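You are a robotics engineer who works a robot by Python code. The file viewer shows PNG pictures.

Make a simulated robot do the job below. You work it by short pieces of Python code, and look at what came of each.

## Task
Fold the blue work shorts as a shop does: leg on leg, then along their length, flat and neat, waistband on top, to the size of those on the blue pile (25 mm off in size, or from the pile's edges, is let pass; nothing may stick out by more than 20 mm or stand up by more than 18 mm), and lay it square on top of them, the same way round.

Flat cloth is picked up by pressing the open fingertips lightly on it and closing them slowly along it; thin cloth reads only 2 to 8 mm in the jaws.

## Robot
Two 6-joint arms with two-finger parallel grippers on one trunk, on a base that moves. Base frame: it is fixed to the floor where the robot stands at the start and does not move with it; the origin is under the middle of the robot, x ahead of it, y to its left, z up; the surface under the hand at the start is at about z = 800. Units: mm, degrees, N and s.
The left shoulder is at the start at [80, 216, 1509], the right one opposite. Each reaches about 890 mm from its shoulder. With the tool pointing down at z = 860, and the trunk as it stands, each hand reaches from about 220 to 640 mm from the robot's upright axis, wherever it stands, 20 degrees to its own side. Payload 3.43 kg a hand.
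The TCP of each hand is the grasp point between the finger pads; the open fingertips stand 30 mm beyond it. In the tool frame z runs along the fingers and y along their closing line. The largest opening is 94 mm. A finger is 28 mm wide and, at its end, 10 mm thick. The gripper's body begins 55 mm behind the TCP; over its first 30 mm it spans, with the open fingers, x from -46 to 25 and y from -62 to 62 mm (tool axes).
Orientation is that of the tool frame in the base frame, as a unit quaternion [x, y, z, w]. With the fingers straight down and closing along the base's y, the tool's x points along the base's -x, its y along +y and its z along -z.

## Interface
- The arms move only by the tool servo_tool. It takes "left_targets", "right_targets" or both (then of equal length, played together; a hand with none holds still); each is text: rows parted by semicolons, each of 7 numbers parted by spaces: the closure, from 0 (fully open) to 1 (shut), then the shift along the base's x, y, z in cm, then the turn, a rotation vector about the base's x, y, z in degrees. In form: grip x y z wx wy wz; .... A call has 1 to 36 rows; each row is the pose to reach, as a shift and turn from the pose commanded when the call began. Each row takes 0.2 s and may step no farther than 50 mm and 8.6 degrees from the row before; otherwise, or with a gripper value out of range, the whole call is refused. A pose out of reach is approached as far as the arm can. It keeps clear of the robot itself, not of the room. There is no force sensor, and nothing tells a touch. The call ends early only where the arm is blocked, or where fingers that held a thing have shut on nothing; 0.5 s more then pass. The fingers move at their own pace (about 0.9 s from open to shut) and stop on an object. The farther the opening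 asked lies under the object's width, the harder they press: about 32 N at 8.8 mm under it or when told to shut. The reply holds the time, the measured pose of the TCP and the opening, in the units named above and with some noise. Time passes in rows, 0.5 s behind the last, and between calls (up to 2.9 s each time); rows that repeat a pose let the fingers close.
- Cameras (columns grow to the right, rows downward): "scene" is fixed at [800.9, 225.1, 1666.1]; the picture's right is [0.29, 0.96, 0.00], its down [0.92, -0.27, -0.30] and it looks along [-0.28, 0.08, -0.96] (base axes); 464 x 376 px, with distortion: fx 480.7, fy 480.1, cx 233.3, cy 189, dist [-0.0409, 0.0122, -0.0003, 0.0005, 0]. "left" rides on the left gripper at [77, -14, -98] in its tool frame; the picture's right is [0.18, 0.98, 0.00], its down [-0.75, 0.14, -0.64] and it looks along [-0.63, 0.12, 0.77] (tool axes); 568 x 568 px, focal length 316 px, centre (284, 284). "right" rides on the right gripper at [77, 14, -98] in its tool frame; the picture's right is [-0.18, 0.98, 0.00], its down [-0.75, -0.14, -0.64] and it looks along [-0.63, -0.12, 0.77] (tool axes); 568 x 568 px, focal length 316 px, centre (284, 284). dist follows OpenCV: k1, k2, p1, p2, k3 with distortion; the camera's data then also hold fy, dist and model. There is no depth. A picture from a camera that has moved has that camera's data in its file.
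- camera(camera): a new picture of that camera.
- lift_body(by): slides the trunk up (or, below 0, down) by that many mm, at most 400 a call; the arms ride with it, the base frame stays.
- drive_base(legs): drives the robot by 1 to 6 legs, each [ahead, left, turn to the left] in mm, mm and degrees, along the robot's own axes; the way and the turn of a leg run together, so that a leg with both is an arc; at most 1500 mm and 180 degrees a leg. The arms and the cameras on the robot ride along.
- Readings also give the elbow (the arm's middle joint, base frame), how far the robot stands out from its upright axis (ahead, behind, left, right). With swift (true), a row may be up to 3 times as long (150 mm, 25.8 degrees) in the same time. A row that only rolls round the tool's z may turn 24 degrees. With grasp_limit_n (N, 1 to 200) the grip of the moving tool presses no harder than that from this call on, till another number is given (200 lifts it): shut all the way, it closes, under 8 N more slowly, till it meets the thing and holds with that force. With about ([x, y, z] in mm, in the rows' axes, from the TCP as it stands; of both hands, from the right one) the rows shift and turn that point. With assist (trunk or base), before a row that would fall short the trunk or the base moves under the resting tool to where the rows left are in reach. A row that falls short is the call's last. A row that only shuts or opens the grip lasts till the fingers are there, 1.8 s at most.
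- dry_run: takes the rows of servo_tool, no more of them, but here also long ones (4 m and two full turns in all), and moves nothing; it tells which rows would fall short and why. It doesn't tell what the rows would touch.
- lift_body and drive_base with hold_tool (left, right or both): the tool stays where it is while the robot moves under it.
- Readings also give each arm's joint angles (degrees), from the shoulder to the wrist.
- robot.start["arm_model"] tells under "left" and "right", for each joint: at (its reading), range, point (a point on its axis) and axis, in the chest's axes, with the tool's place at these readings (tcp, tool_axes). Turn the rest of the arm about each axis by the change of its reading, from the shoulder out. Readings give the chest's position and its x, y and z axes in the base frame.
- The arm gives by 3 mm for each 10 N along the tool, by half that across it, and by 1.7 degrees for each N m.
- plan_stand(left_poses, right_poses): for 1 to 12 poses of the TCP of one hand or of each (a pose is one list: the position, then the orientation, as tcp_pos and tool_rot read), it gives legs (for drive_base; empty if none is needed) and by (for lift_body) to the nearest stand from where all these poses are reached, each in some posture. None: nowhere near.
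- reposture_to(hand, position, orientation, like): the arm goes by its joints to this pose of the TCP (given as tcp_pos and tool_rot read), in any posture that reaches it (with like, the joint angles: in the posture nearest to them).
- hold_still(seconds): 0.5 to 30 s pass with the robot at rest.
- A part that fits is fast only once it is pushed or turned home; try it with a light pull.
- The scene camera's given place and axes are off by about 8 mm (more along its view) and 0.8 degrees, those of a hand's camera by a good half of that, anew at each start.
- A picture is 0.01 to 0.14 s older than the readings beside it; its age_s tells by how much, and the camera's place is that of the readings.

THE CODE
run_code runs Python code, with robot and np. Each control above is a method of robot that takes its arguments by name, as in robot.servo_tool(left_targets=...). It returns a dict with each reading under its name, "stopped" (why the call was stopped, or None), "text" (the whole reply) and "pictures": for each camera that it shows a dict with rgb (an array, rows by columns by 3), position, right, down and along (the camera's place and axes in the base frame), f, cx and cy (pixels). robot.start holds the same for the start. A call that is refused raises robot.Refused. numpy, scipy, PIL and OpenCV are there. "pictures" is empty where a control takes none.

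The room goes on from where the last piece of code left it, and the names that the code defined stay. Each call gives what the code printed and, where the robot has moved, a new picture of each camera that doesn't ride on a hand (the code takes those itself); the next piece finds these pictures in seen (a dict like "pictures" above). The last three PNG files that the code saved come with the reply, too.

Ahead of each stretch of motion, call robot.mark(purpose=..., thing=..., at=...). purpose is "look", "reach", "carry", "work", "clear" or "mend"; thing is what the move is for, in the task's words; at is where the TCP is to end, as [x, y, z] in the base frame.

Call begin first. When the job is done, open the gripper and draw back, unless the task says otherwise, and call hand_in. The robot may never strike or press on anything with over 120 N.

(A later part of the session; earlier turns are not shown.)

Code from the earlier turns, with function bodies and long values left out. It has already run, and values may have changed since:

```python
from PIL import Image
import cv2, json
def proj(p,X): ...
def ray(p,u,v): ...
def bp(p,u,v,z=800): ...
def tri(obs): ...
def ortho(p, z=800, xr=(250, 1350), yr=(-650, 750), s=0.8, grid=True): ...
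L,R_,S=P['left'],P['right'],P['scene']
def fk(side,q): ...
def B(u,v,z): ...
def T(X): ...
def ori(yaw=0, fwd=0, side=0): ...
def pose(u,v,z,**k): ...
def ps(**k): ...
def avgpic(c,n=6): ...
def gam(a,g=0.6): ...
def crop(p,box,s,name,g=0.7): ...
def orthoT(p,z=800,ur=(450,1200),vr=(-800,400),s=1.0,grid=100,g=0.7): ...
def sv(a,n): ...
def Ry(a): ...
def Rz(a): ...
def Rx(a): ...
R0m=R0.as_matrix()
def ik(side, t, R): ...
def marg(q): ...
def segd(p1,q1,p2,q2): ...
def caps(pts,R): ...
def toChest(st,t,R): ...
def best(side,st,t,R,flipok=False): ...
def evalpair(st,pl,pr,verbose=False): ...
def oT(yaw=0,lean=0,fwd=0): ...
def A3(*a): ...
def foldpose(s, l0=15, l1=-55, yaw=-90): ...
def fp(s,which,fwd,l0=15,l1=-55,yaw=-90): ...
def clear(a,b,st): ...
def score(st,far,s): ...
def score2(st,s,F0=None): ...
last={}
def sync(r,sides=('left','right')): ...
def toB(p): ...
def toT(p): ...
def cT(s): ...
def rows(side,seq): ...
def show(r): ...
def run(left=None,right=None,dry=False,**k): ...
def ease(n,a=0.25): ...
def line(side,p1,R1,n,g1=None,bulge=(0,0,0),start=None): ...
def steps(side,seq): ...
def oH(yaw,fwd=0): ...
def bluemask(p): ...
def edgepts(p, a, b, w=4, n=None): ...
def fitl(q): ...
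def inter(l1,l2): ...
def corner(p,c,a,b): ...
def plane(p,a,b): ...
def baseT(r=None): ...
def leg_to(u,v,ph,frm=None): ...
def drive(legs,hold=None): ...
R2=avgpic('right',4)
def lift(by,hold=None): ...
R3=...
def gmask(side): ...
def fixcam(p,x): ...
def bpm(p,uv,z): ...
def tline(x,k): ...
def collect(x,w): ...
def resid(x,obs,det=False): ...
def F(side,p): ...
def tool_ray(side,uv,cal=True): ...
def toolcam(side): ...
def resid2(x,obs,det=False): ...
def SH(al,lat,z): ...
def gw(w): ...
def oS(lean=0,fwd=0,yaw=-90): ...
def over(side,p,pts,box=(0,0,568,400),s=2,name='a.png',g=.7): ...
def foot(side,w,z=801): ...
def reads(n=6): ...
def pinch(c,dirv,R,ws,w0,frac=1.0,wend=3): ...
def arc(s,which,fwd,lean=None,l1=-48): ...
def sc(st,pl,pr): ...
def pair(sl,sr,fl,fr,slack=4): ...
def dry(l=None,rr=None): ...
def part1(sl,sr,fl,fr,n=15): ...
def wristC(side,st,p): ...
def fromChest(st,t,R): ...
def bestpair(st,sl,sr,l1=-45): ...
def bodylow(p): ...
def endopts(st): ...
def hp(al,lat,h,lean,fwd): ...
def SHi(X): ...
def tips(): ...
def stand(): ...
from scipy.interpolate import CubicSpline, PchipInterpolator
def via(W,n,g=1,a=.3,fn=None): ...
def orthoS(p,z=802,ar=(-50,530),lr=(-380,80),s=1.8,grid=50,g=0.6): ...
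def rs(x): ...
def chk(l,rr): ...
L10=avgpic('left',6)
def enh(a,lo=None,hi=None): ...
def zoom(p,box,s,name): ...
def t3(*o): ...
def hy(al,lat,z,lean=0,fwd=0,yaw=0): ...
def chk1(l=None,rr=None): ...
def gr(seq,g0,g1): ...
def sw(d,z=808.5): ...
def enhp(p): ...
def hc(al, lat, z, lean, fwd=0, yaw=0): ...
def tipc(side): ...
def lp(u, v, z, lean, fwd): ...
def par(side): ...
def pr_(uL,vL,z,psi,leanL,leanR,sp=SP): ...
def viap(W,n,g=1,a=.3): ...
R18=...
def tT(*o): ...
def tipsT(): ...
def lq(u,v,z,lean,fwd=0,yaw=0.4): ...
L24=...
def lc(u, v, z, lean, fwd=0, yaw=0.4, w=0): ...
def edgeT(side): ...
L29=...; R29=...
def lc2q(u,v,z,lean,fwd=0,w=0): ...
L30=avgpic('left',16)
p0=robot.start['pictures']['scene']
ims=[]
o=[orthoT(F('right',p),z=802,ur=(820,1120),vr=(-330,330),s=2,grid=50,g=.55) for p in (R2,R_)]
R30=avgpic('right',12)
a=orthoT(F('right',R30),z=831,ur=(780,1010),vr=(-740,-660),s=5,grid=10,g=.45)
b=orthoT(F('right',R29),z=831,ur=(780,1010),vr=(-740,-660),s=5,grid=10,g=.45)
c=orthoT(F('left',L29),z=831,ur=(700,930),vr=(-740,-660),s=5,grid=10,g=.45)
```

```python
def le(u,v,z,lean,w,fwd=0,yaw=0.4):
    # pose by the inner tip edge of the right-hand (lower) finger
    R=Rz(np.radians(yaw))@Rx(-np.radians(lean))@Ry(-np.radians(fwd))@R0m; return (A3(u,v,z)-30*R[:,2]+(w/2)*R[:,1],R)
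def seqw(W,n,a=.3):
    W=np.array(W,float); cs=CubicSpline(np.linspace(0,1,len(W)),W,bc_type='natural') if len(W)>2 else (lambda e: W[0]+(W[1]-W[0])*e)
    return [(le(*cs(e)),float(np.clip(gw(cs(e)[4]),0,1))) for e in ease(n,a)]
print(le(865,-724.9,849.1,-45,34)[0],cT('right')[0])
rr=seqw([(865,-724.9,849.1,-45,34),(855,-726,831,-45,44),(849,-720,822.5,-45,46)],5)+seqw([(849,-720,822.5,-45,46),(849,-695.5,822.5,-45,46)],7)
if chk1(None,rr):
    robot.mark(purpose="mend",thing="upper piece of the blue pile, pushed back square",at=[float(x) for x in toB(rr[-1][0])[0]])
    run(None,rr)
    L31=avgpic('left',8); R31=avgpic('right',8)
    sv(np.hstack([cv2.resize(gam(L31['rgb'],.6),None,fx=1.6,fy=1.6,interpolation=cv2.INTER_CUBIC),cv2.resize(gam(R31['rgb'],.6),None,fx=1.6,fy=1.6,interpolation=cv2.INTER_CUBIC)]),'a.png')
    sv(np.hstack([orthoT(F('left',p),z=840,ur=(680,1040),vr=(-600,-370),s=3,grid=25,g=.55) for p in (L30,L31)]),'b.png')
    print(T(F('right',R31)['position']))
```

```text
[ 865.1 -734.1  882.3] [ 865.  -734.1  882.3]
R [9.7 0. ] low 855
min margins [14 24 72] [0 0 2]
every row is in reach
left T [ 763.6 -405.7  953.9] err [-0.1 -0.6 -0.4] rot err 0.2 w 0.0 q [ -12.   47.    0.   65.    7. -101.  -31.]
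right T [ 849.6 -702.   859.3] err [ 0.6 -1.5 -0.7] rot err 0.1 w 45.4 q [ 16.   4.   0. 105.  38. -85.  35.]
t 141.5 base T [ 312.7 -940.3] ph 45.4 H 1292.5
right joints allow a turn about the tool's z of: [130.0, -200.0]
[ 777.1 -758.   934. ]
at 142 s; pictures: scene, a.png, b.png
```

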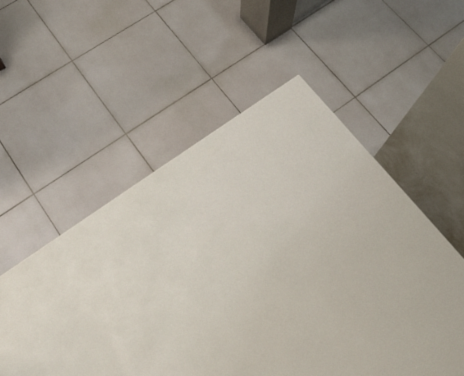

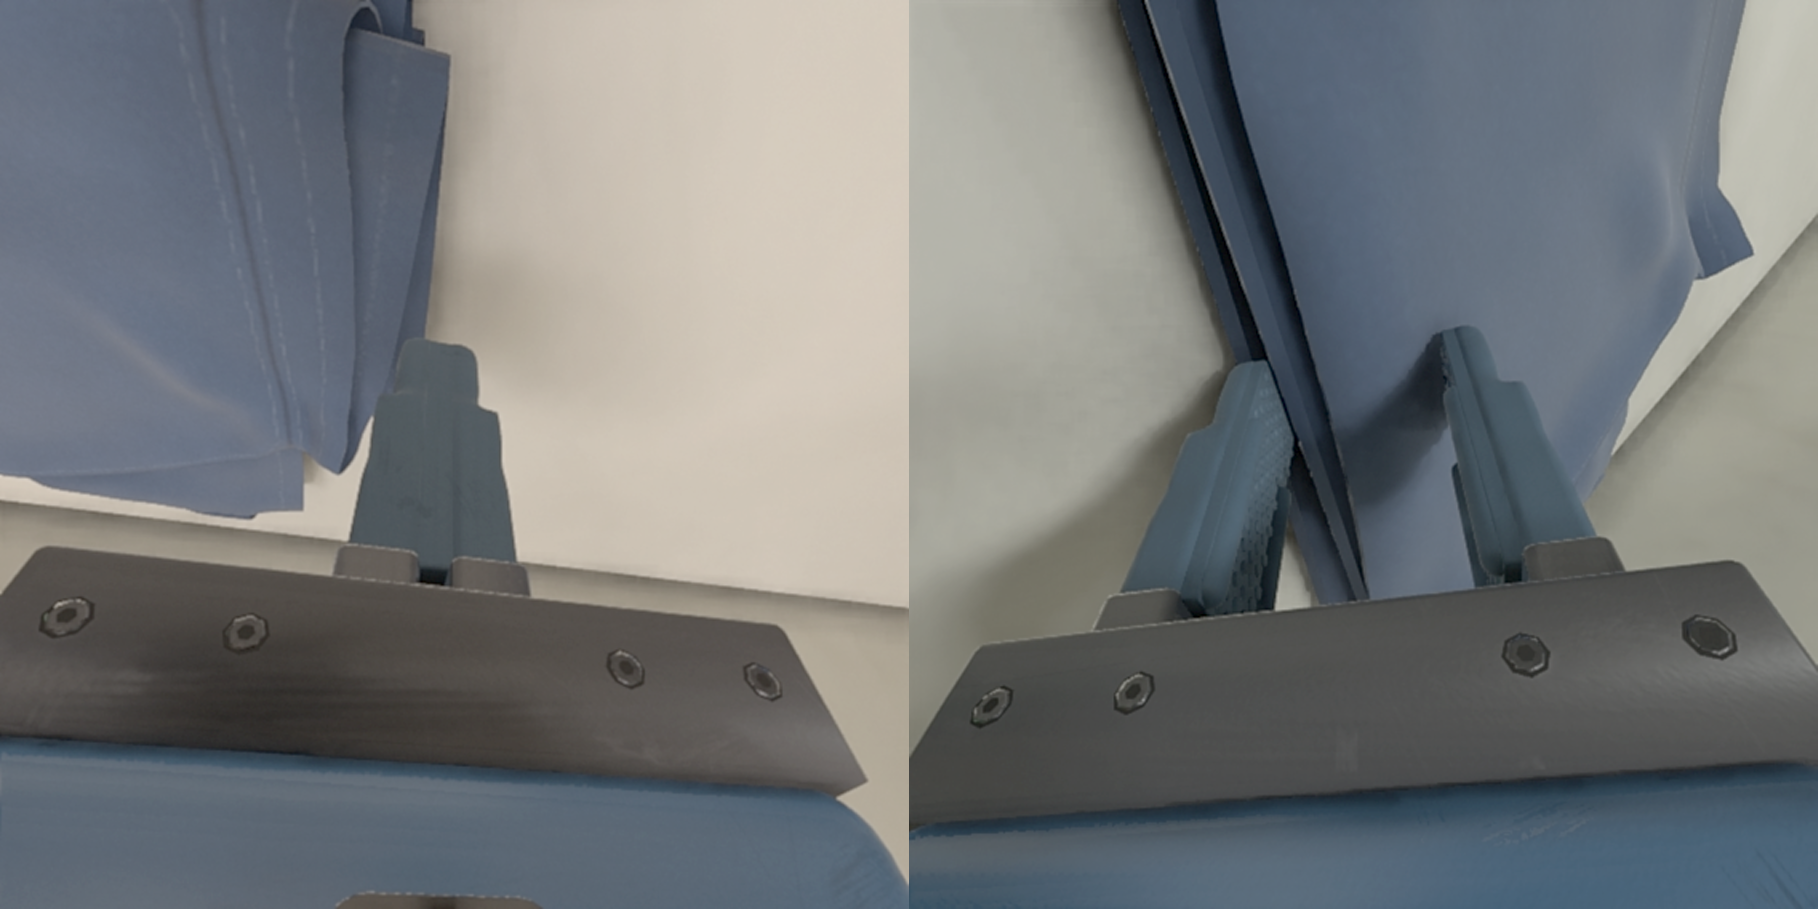

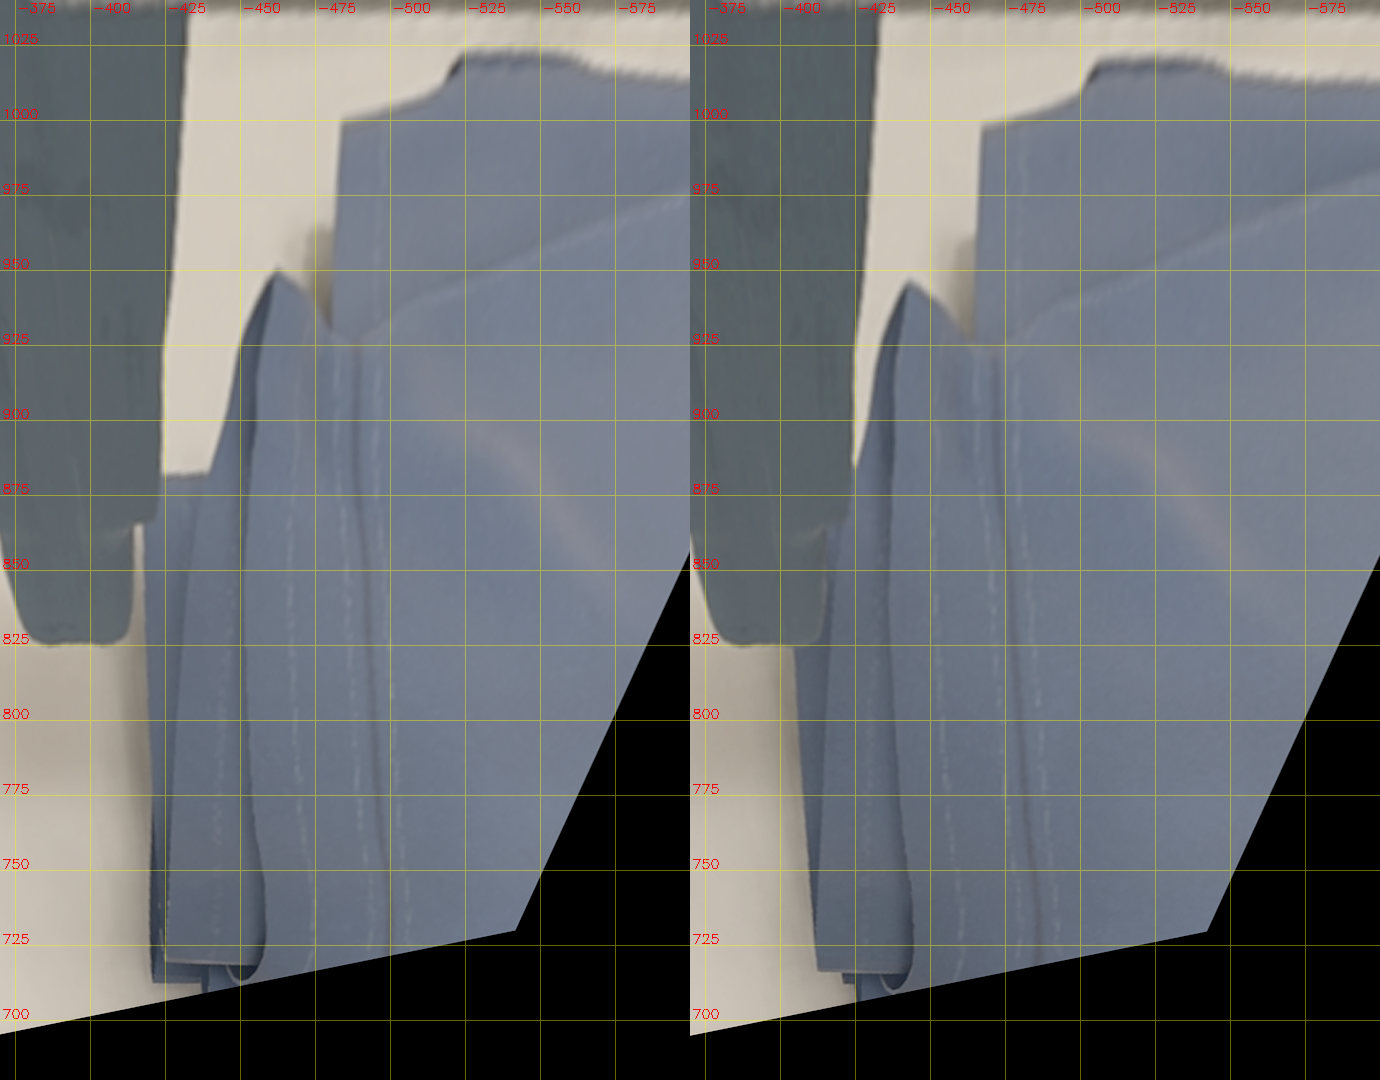

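```python
st=stand()
for lean in (-20,-35,-45,-55,-62):
  for fwd in (0,15):
    print(lean,fwd,[sc(st,cT('left'),lc(u,v,z,lean,fwd)) for u,v,z in ((890,-520,840),(890,-450,838),(890,-410,832))],round(bodylow(lc(890,-410,832,lean,fwd))))
crop(R31,(440,60,560,220),6,'a.png',g=.5)
crop(L31,(110,200,260,340),6,'b.png',g=.5)
```

```text
-20 0 [(14, 28, 89), (14, 7, 32), (14, -99, 0)] 894
-20 15 [(14, 34, 75), (14, 25, 15), (14, 2, -22)] 885
-35 0 [(14, 37, 119), (14, 28, 62), (14, 7, 26)] 872
-35 15 [(14, 45, 102), (14, 45, 40), (14, 24, 2)] 864
-45 0 [(14, 44, 124), (14, 36, 78), (14, 15, 42)] 855
-45 15 [(14, 51, 104), (14, 46, 56), (14, 32, 18)] 849
-55 0 [(14, 51, 112), (14, 38, 89), (14, 19, 58)] 838
-55 15 [(14, 54, 94), (14, 48, 70), (14, 36, 35)] 833
-62 0 [(14, 56, 107), (14, 37, 95), (14, 18, 69)] 826
-62 15 [(14, 55, 90), (14, 49, 78), (14, 35, 46)] 822
at 142 s; pictures: a.png, b.png
```

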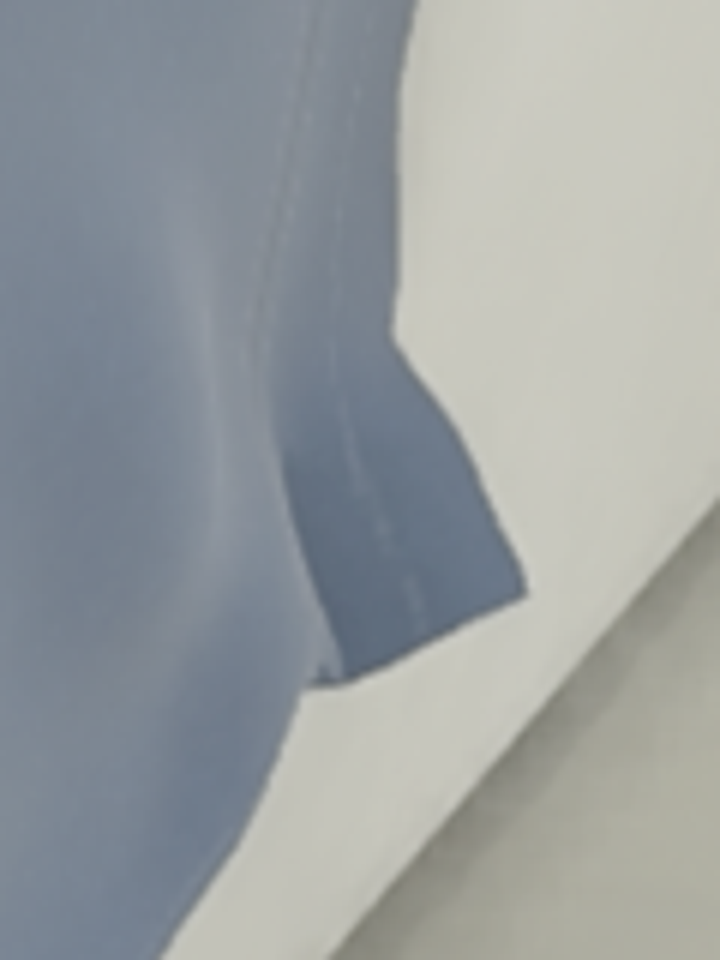

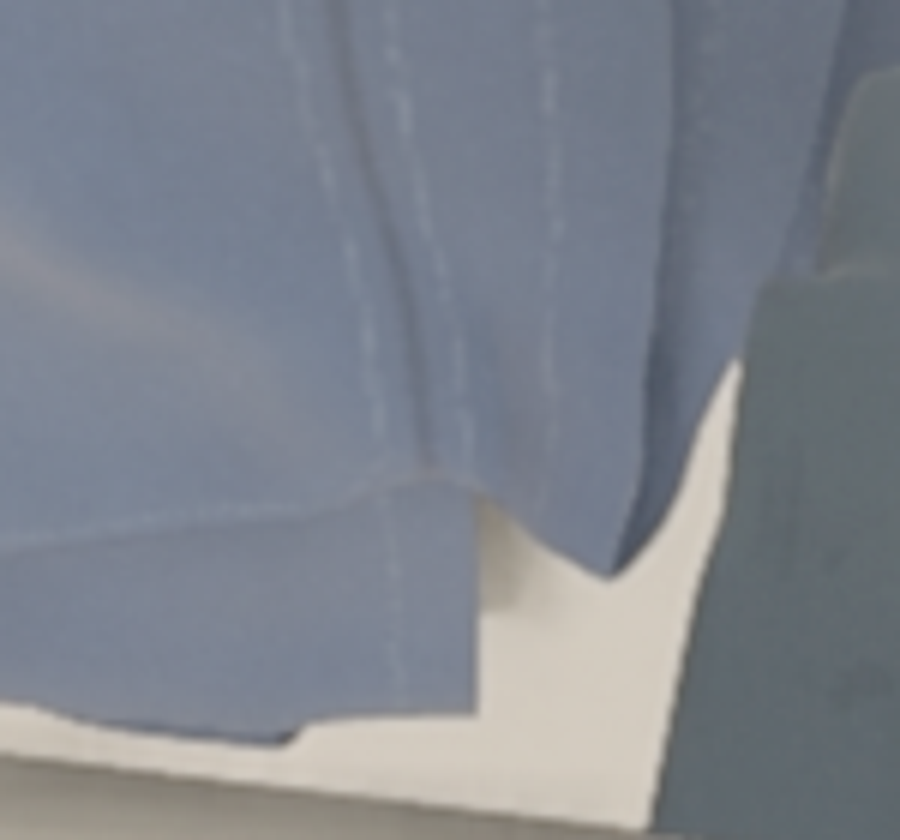

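```python
print('tip',tT(('left',L31,211.7,296.7),('right',R31,527.8,159.2)))
print('base',tT(('left',L31,183,278.7),('right',R31,496.7,174.2)))
print('mid stitch end',tT(('left',L31,200,288),('right',R31,510,168.3)))
for z in (838,844,850,856):
    a=orthoT(enhp(F('left',L31)),z=z,ur=(760,960),vr=(-560,-400),s=2.4,grid=25,g=.7)
    b=orthoT(enhp(F('right',R31)),z=z,ur=(760,960),vr=(-560,-400),s=2.4,grid=25,g=.7)
    globals()['o%d'%z]=np.vstack([a,b])
sv(np.hstack([o838,o844,o850,o856]),'a.png')
```

```text
tip (array([ 897.7, -437.6,  874.2]), [array([-0.2,  1.1]), array([-0.9, -0.8])])
base (array([ 900.3, -465.1,  859.8]), [array([-0.6,  3. ]), array([-2.4, -2.3])])
mid stitch end (array([ 901.4, -449.3,  865.3]), [array([-0.4,  2. ]), array([-1.6, -1.5])])
at 142 s; pictures: a.png
```

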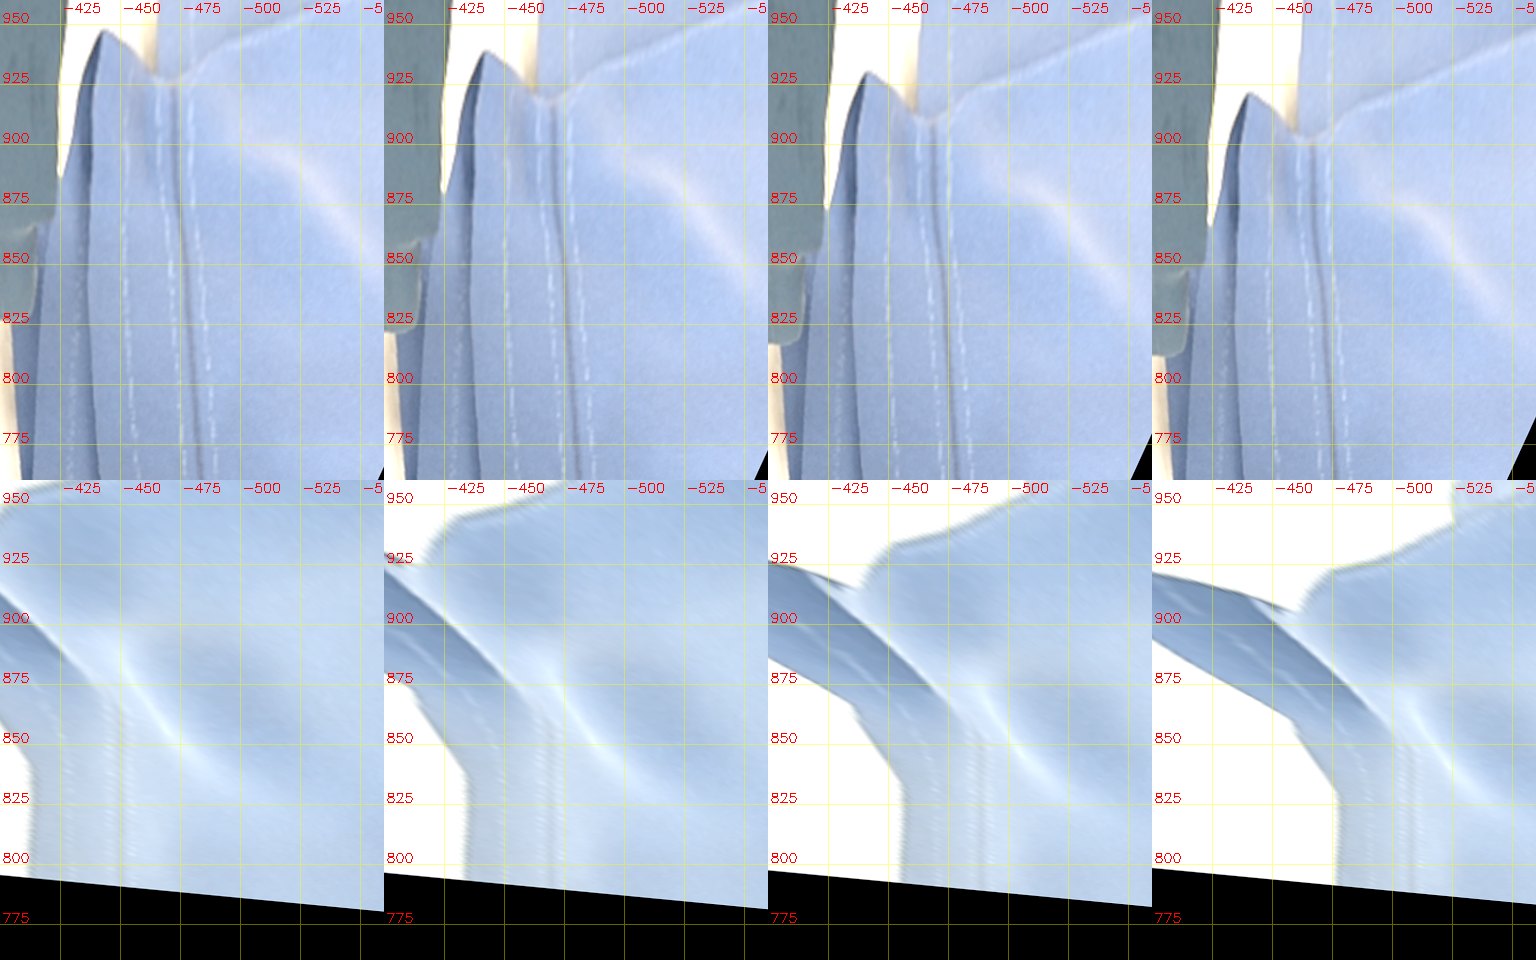

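```python
for ul,ll,fl in ((785,0,0),(775,0,0),(775,5,0),(775,0,8)):
  for ur_,lr in ((915,-45),(915,-35),(925,-45)):
    print((ul,ll,fl),(ur_,lr),[sc(st,lq(ul,v,840.5,ll,fl),lc(ur_,v-10,840.3,lr)) for v in (-540,-515)])
```

```text
(785, 0, 0) (915, -45) [(15, 41, 22), (17, 44, 22)]
(785, 0, 0) (915, -35) [(15, 35, 6), (17, 37, 6)]
(785, 0, 0) (925, -45) [(15, 42, 27), (17, 44, 27)]
(775, 0, 0) (915, -45) [(14, 41, 27), (15, 44, 27)]
(775, 0, 0) (915, -35) [(14, 35, 12), (15, 37, 12)]
(775, 0, 0) (925, -45) [(14, 42, 33), (15, 44, 33)]
(775, 5, 0) (915, -45) [(13, 41, 35), (15, 44, 35)]
(775, 5, 0) (915, -35) [(13, 35, 20), (15, 37, 20)]
(775, 5, 0) (925, -45) [(13, 42, 40), (15, 44, 40)]
(775, 0, 8) (915, -45) [(16, 41, 36), (18, 44, 36)]
(775, 0, 8) (915, -35) [(16, 35, 22), (18, 37, 22)]
(775, 0, 8) (925, -45) [(16, 42, 42), (18, 44, 42)]
at 142 s; pictures: none, as the robot has not moved
```

```python
def tipq(side):
    p,R=cT(side); return p+30*R[:,2]
t0=tipq('right'); n=14
rr=via([(*t0,-45,0),(853,-686,862,-45,0),(880,-640,876,-45,0),(910,-570,866,-45,0),lc2q(920,-555,843.5,-45)],n,fn=lq)
rr=[(p,gw(46)+(1-gw(46))*np.clip((i-3)/6,0,1)) for i,(p,_) in enumerate(rr)]
l=via([(770,-405,925,0,12),(774,-470,900,0,7),(779,-530,868,0,2),(780,-545,844,0,0)],n,fn=lq)
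rr+=via([(920,-555,843.5,-45),(920,-555,840.4,-45)],2,fn=lc)
l+=via([(780,-545,844,0,0),(780,-545,840.2,0,0)],2,fn=lq)
print([np.round(x[0][0]+30*x[0][1][:,2]) for x in rr])
if chk1(l,rr):
    robot.mark(purpose="reach",thing="top leg of the blue shorts, to smooth it",at=[float(x) for x in toB(rr[-1][0])[0]])
    run(l,rr)
    L32=avgpic('left',8); R32=avgpic('right',8)
    sv(np.hstack([cv2.resize(gam(L32['rgb'],.6),None,fx=1.6,fy=1.6,interpolation=cv2.INTER_CUBIC),cv2.resize(gam(R32['rgb'],.6),None,fx=1.6,fy=1.6,interpolation=cv2.INTER_CUBIC)]),'a.png')
    print(T(F('left',L32)['position']),T(F('right',R32)['position']))
```

```text
[array([ 849., -680.,  840.]), array([ 849., -683.,  843.]), array([ 849., -686.,  849.]), array([ 850., -688.,  857.]), array([ 856., -682.,  866.]), array([ 867., -665.,  873.]), array([ 880., -640.,  876.]), array([ 894., -609.,  874.]), array([ 906., -580.,  869.]), array([ 914., -561.,  863.]), array([ 917., -553.,  857.]), array([ 919., -550.,  854.]), array([ 920., -548.,  851.]), array([ 920., -548.,  851.]), array([ 920., -548.,  849.]), array([ 920., -548.,  847.])]
L [23.   1.7] low 925
R [33.7  0. ] low 856
min margins [10 26 27] [ 6  4 13]
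every row is in reach
left T [ 780.2 -544.8  871. ] err [0.2 0.2 0.8] rot err 0.1 w 0.0 q [ -27.   43.    0.   58.   -0. -101.  -18.]
right T [ 920.7 -569.7  869. ] err [ 0.6 -0.6  0.3] rot err 0.4 w 0.0 q [  7.  26.   0.  76.  36. -74.  37.]
t 145.0 base T [ 312.7 -940.3] ph 45.4 H 1292.6
left joints allow a turn about the tool's z of: [150.0, -190.0]
right joints allow a turn about the tool's z of: [130.0, -210.0]
[ 704.8 -553.8  963.9] [ 848.4 -626.1  943.9]
at 145 s; pictures: scene, a.png
```

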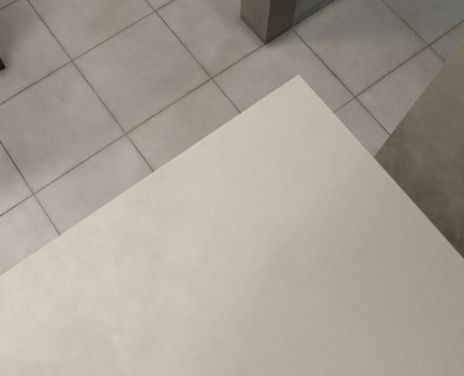

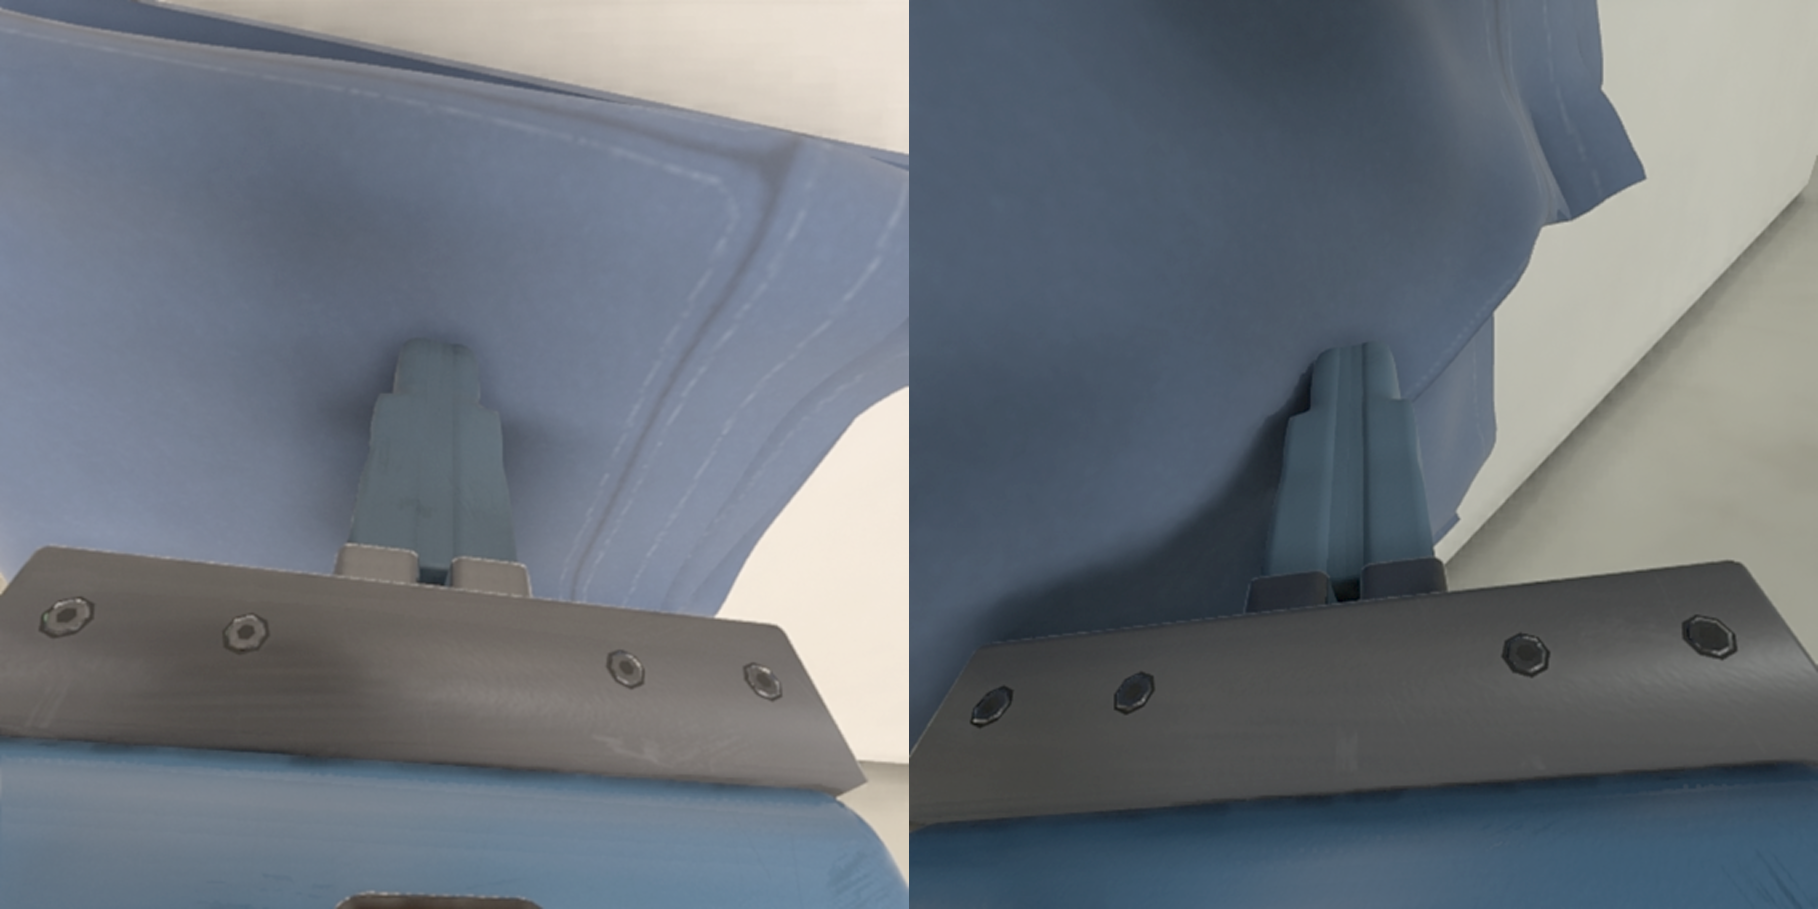

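```python
l=via([(780,-545,840.2,0,0),(780,-541,840.8,0,0),(780,-536,840.9,0,0),(780,-531,840.9,0,0)],5,fn=lq)
rr=via([(920,-555,840.4,-45),(920,-551,841,-45),(920,-546,841.1,-45),(920,-541,841.1,-45)],5,fn=lc)
if chk1(l,rr):
    robot.mark(purpose="work",thing="top leg of the blue shorts, smoothed toward the waistband",at=[float(x) for x in toB(rr[-1][0])[0]])
    run(l,rr)
    L33=avgpic('left',8); R33=avgpic('right',8)
    sv(np.hstack([orthoT(enhp(F('left',p)),z=845,ur=(690,900),vr=(-620,-380),s=3.5,grid=25,g=.7) for p in (L32,L33)]),'a.png')
    sv(np.hstack([orthoT(enhp(F('right',p)),z=848,ur=(820,1040),vr=(-600,-360),s=3.5,grid=25,g=.7) for p in (R32,R33)]),'b.png')
```

```text
L [4.3 0. ] low 925
R [4.3 0. ] low 864
min margins [14 41 27] [0 0 0]
every row is in reach
left T [ 780.3 -532.   871.6] err [ 0.3 -1.   0.7] rot err 0.1 w 0.0 q [ -26.   44.    0.   56.    0. -100.  -19.]
right T [ 920.8 -556.2  869.2] err [ 0.7 -1.  -0.2] rot err 0.4 w 0.0 q [  6.  28.   0.  74.  35. -73.  38.]
t 146.4 base T [ 312.7 -940.3] ph 45.4 H 1292.5
left joints allow a turn about the tool's z of: [150.0, -190.0]
right joints allow a turn about the tool's z of: [130.0, -210.0]
at 147 s; pictures: scene, a.png, b.png
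```

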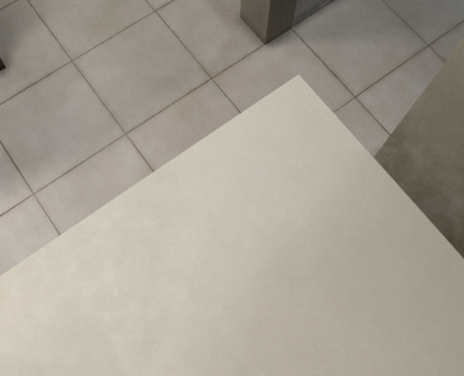

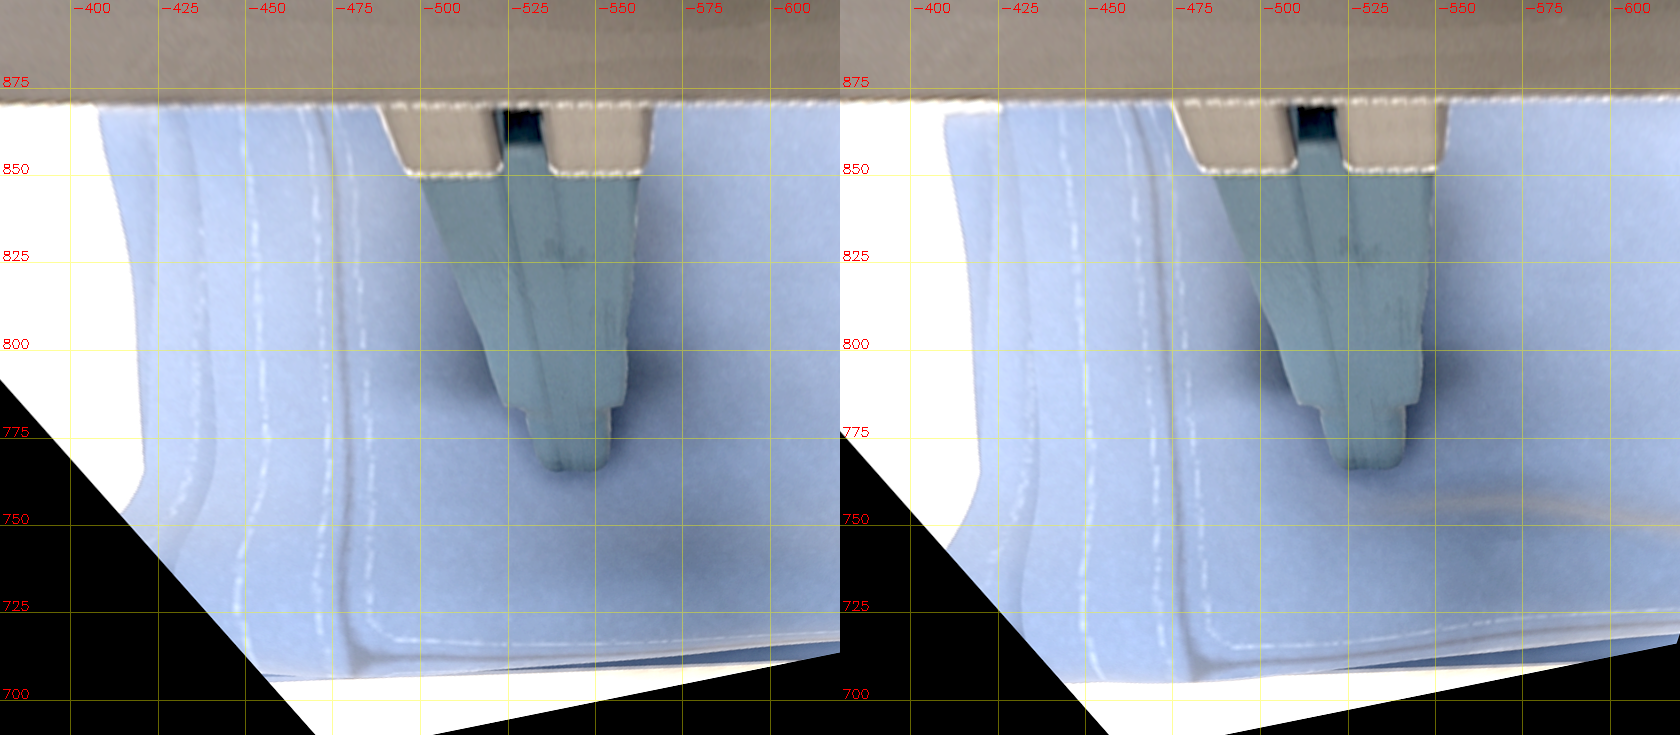

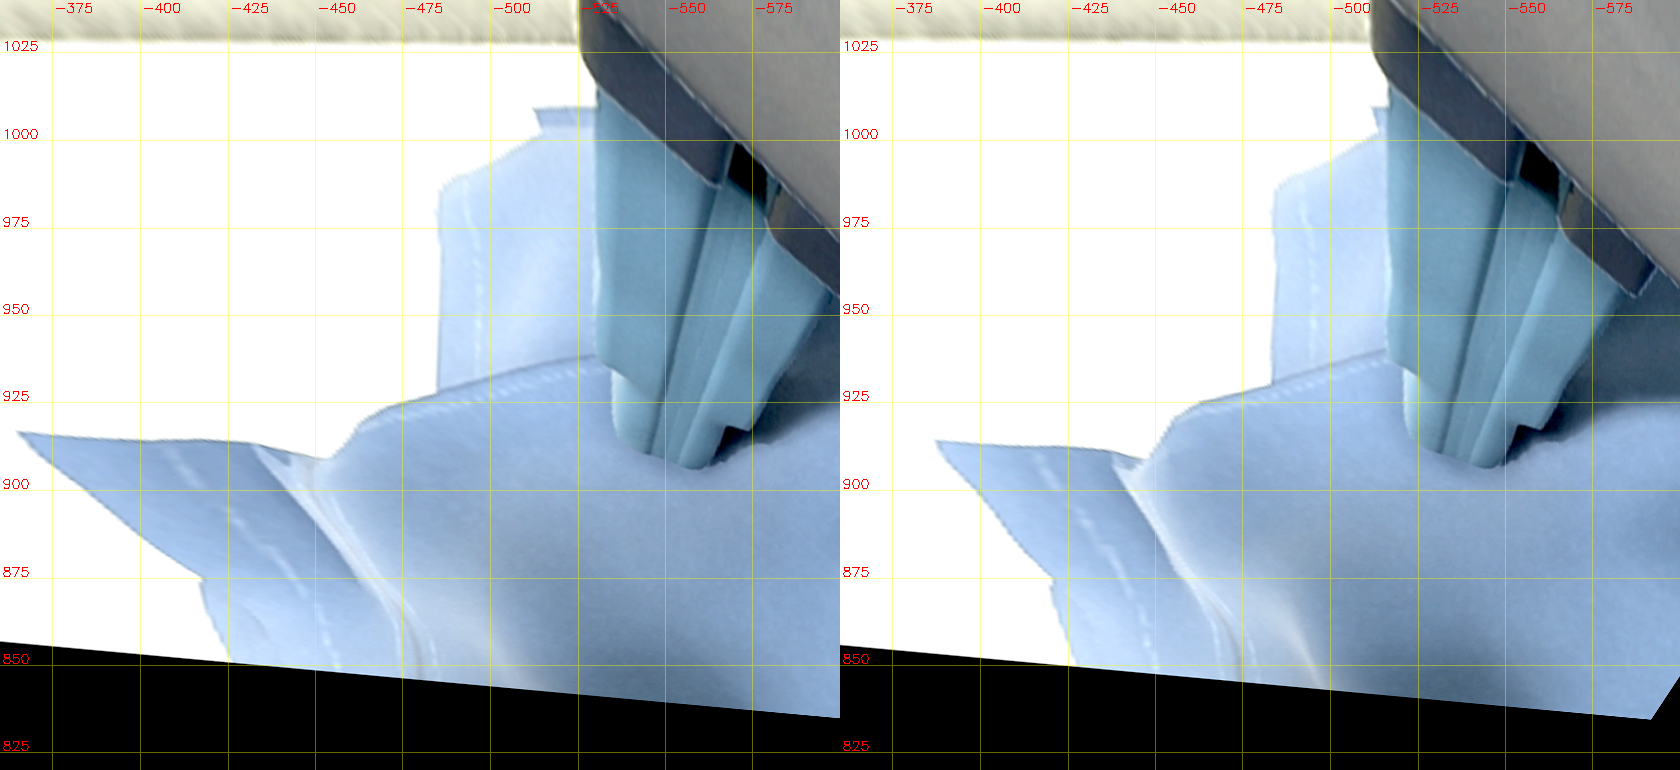

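```python
n=14
l=via([(780,-531,840.9,0,0),(778,-520,868,0,2),(770,-450,900,0,8),(760,-380,915,0,13)],9,fn=lq); l+=[l[-1]]*(n-9)
rr=via([(920,-541,841.1,-45),(909,-512,841.3,-45),(899,-483,841.0,-45),(894,-456,838.2,-45),(893,-432,836.5,-45)],n,fn=lc)
if chk1(l,rr):
    robot.mark(purpose="work",thing="raised waistband corner of the blue shorts, smoothed flat",at=[float(x) for x in toB(rr[-1][0])[0]])
    run(l,rr)
    L34=avgpic('left',8); R34=avgpic('right',8)
    sv(np.hstack([cv2.resize(gam(L34['rgb'],.6),None,fx=1.6,fy=1.6,interpolation=cv2.INTER_CUBIC),cv2.resize(gam(R34['rgb'],.6),None,fx=1.6,fy=1.6,interpolation=cv2.INTER_CUBIC)]),'a.png')
    sv(np.hstack([orthoT(F('left',p),z=840,ur=(680,1040),vr=(-600,-370),s=3,grid=25,g=.55) for p in (L31,L34)]),'b.png')
    print(T(F('left',L34)['position']),T(F('right',R34)['position']))
```

```text
L [39.3  3. ] low 928
R [12.7  0. ] low 860
min margins [11 26 22] [ 3 12  1]
every row is in reach
left T [ 753.3 -379.9  944.3] err [0.1 0.2 0.1] rot err 0.2 w 0.0 q [-10.  47.   0.  63.   8. -99. -33.]
right T [ 894.4 -446.4  864.9] err [ 1.3 -0.3  0.1] rot err 0.4 w 0.0 q [ -4.  40.   0.  52.  33. -59.  41.]
t 149.7 base T [ 312.7 -940.3] ph 45.4 H 1292.5
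left joints allow a turn about the tool's z of: [130.0, -200.0]
right joints allow a turn about the tool's z of: [130.0, -210.0]
[ 658.8 -388.7 1017.8] [ 822.2 -502.8  939.9]
at 150 s; pictures: scene, a.png, b.png
```

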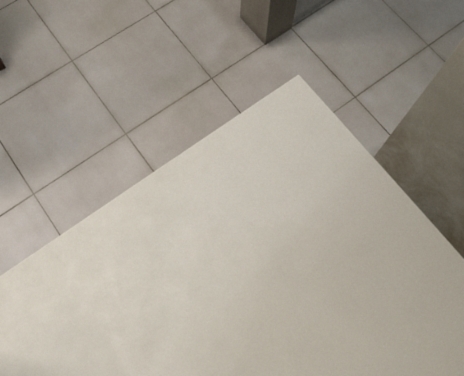

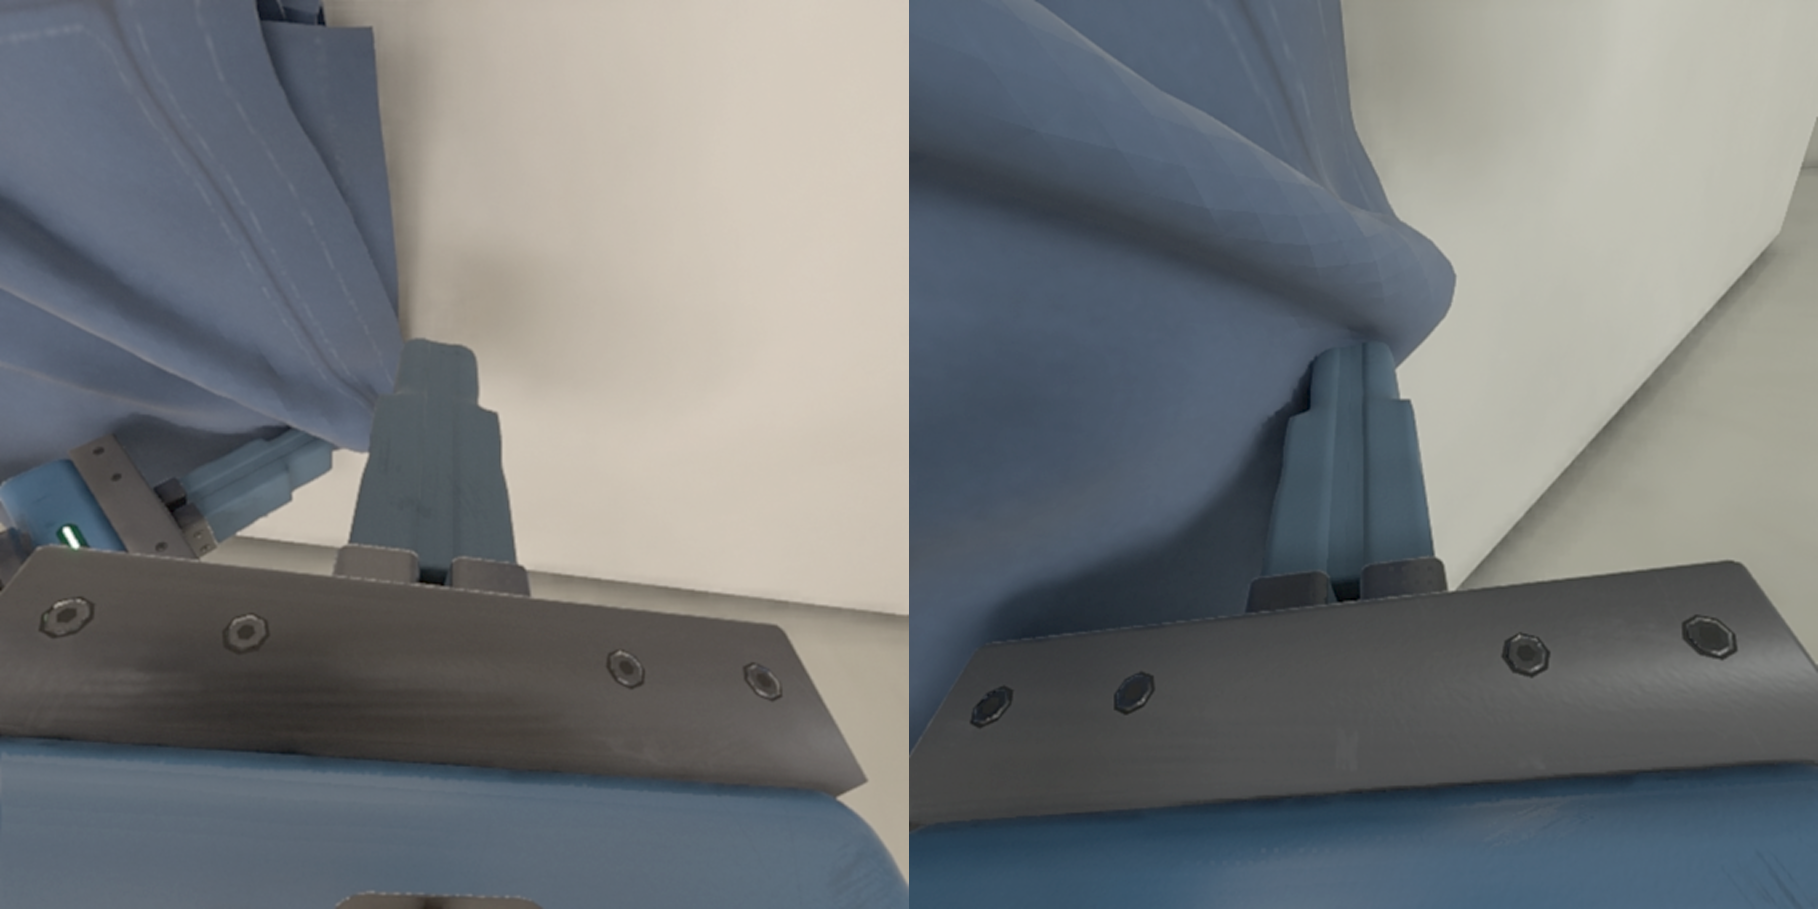

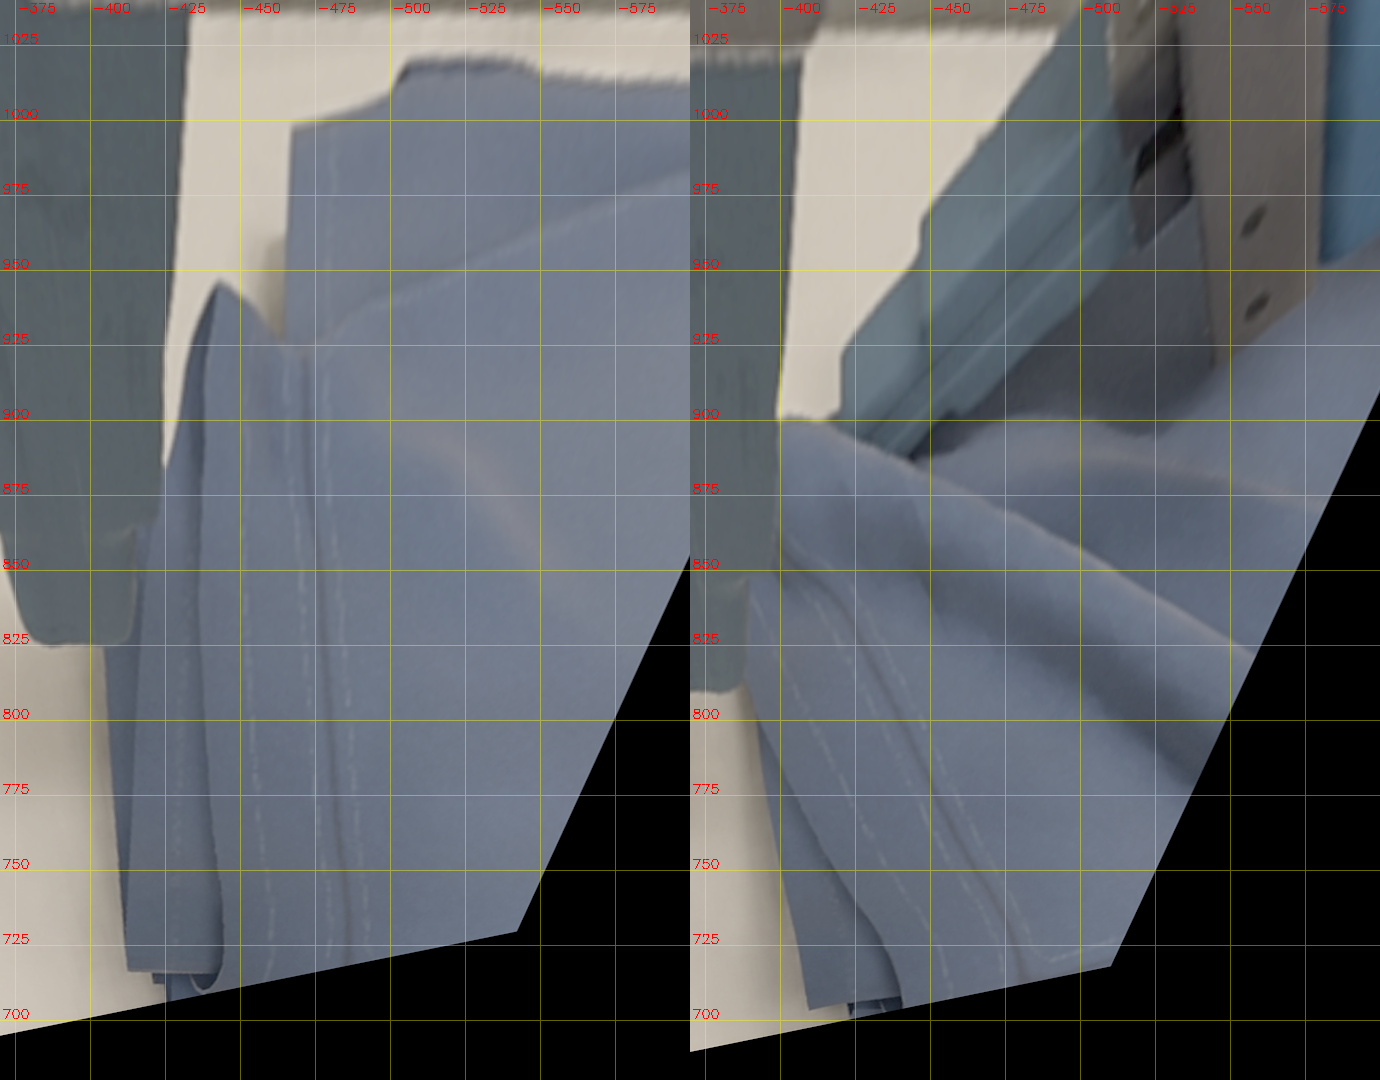

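```python
print(T(np.array(last['r']['right_elbow'])) if 'right_elbow' in last['r'] else [k for k in last['r'] if 'elbow' in k])
pr=cT('right')
for u,v,z,lean,fwd in ((700,-680,930,-10,10),(680,-680,930,-10,15),(680,-640,930,-10,15),(700,-620,930,-5,10),(720,-660,900,-5,15),(680,-700,900,-10,20),(660,-660,960,-10,10)):
    p=lq(u,v,z,lean,fwd); print((u,v,z,lean,fwd),sc(st,p,pr),sc(st,p,lc(920,-555,841,-45)),np.round(p[0]+p[1]@A3(77,-14,-98)))
```

```text
[ 692.  -835.1 1037. ]
(700, -680, 930, -10, 10) (-5, 26, -12) (-5, 41, 59) [ 602. -714. 1039.]
(680, -680, 930, -10, 15) (-2, 26, 10) (-2, 41, 77) [ 573. -713. 1030.]
(680, -640, 930, -10, 15) (-2, 26, 36) (-2, 41, 101) [ 573. -673. 1030.]
(700, -620, 930, -5, 10) (-4, 26, 32) (-4, 41, 88) [ 602. -644. 1041.]
(720, -660, 900, -5, 15) (4, 26, 0) (4, 41, 72) [ 613. -684. 1002.]
(680, -700, 900, -10, 20) (6, 26, 8) (6, 41, 65) [ 564. -731.  990.]
(660, -660, 960, -10, 10) (-13, 26, 35) (-13, 41, 107) [ 562. -694. 1069.]
at 150 s; pictures: none, as the robot has not moved
```

```python
l=via([(760,-380,915,0,13),(712,-500,914,-4,17),(688,-640,908,-8,19)],9,fn=lq)
if chk1(l,None):
    robot.mark(purpose="look",thing="fold of the blue shorts",at=[float(x) for x in toB(l[-1][0])[0]])
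    run(l,None)
    L35=avgpic('left',8)
    sv(cv2.resize(gam(L35['rgb'],.6),None,fx=2,fy=2,interpolation=cv2.INTER_CUBIC),'a.png')
    sv(orthoT(F('left',L35),z=840,ur=(660,1060),vr=(-760,-330),s=2.5,grid=25,g=.55),'b.png')
    print(T(F('left',L35)['position']))
```

```text
L [45.3  1.7] low 969
min margins [ 5 26 39] [5 0 8]
every row is in reach
left T [ 678.4 -644.2  936. ] err [ 0.1 -0.2 -0.1] rot err 0.3 w 0.0 q [ -37.   15.    0.  115.   -5. -110.  -12.]
right T [ 894.3 -446.5  864.8] err [ 1.2 -0.4  0. ] rot err 0.4 w 0.0 q [ -4.  40.   0.  52.  33. -59.  41.]
t 152.1 base T [ 312.7 -940.3] ph 45.4 H 1292.5
left joints allow a turn about the tool's z of: [160.0, -180.0]
[ 576.8 -662.   997.1]
at 152 s; pictures: scene, a.png, b.png
```

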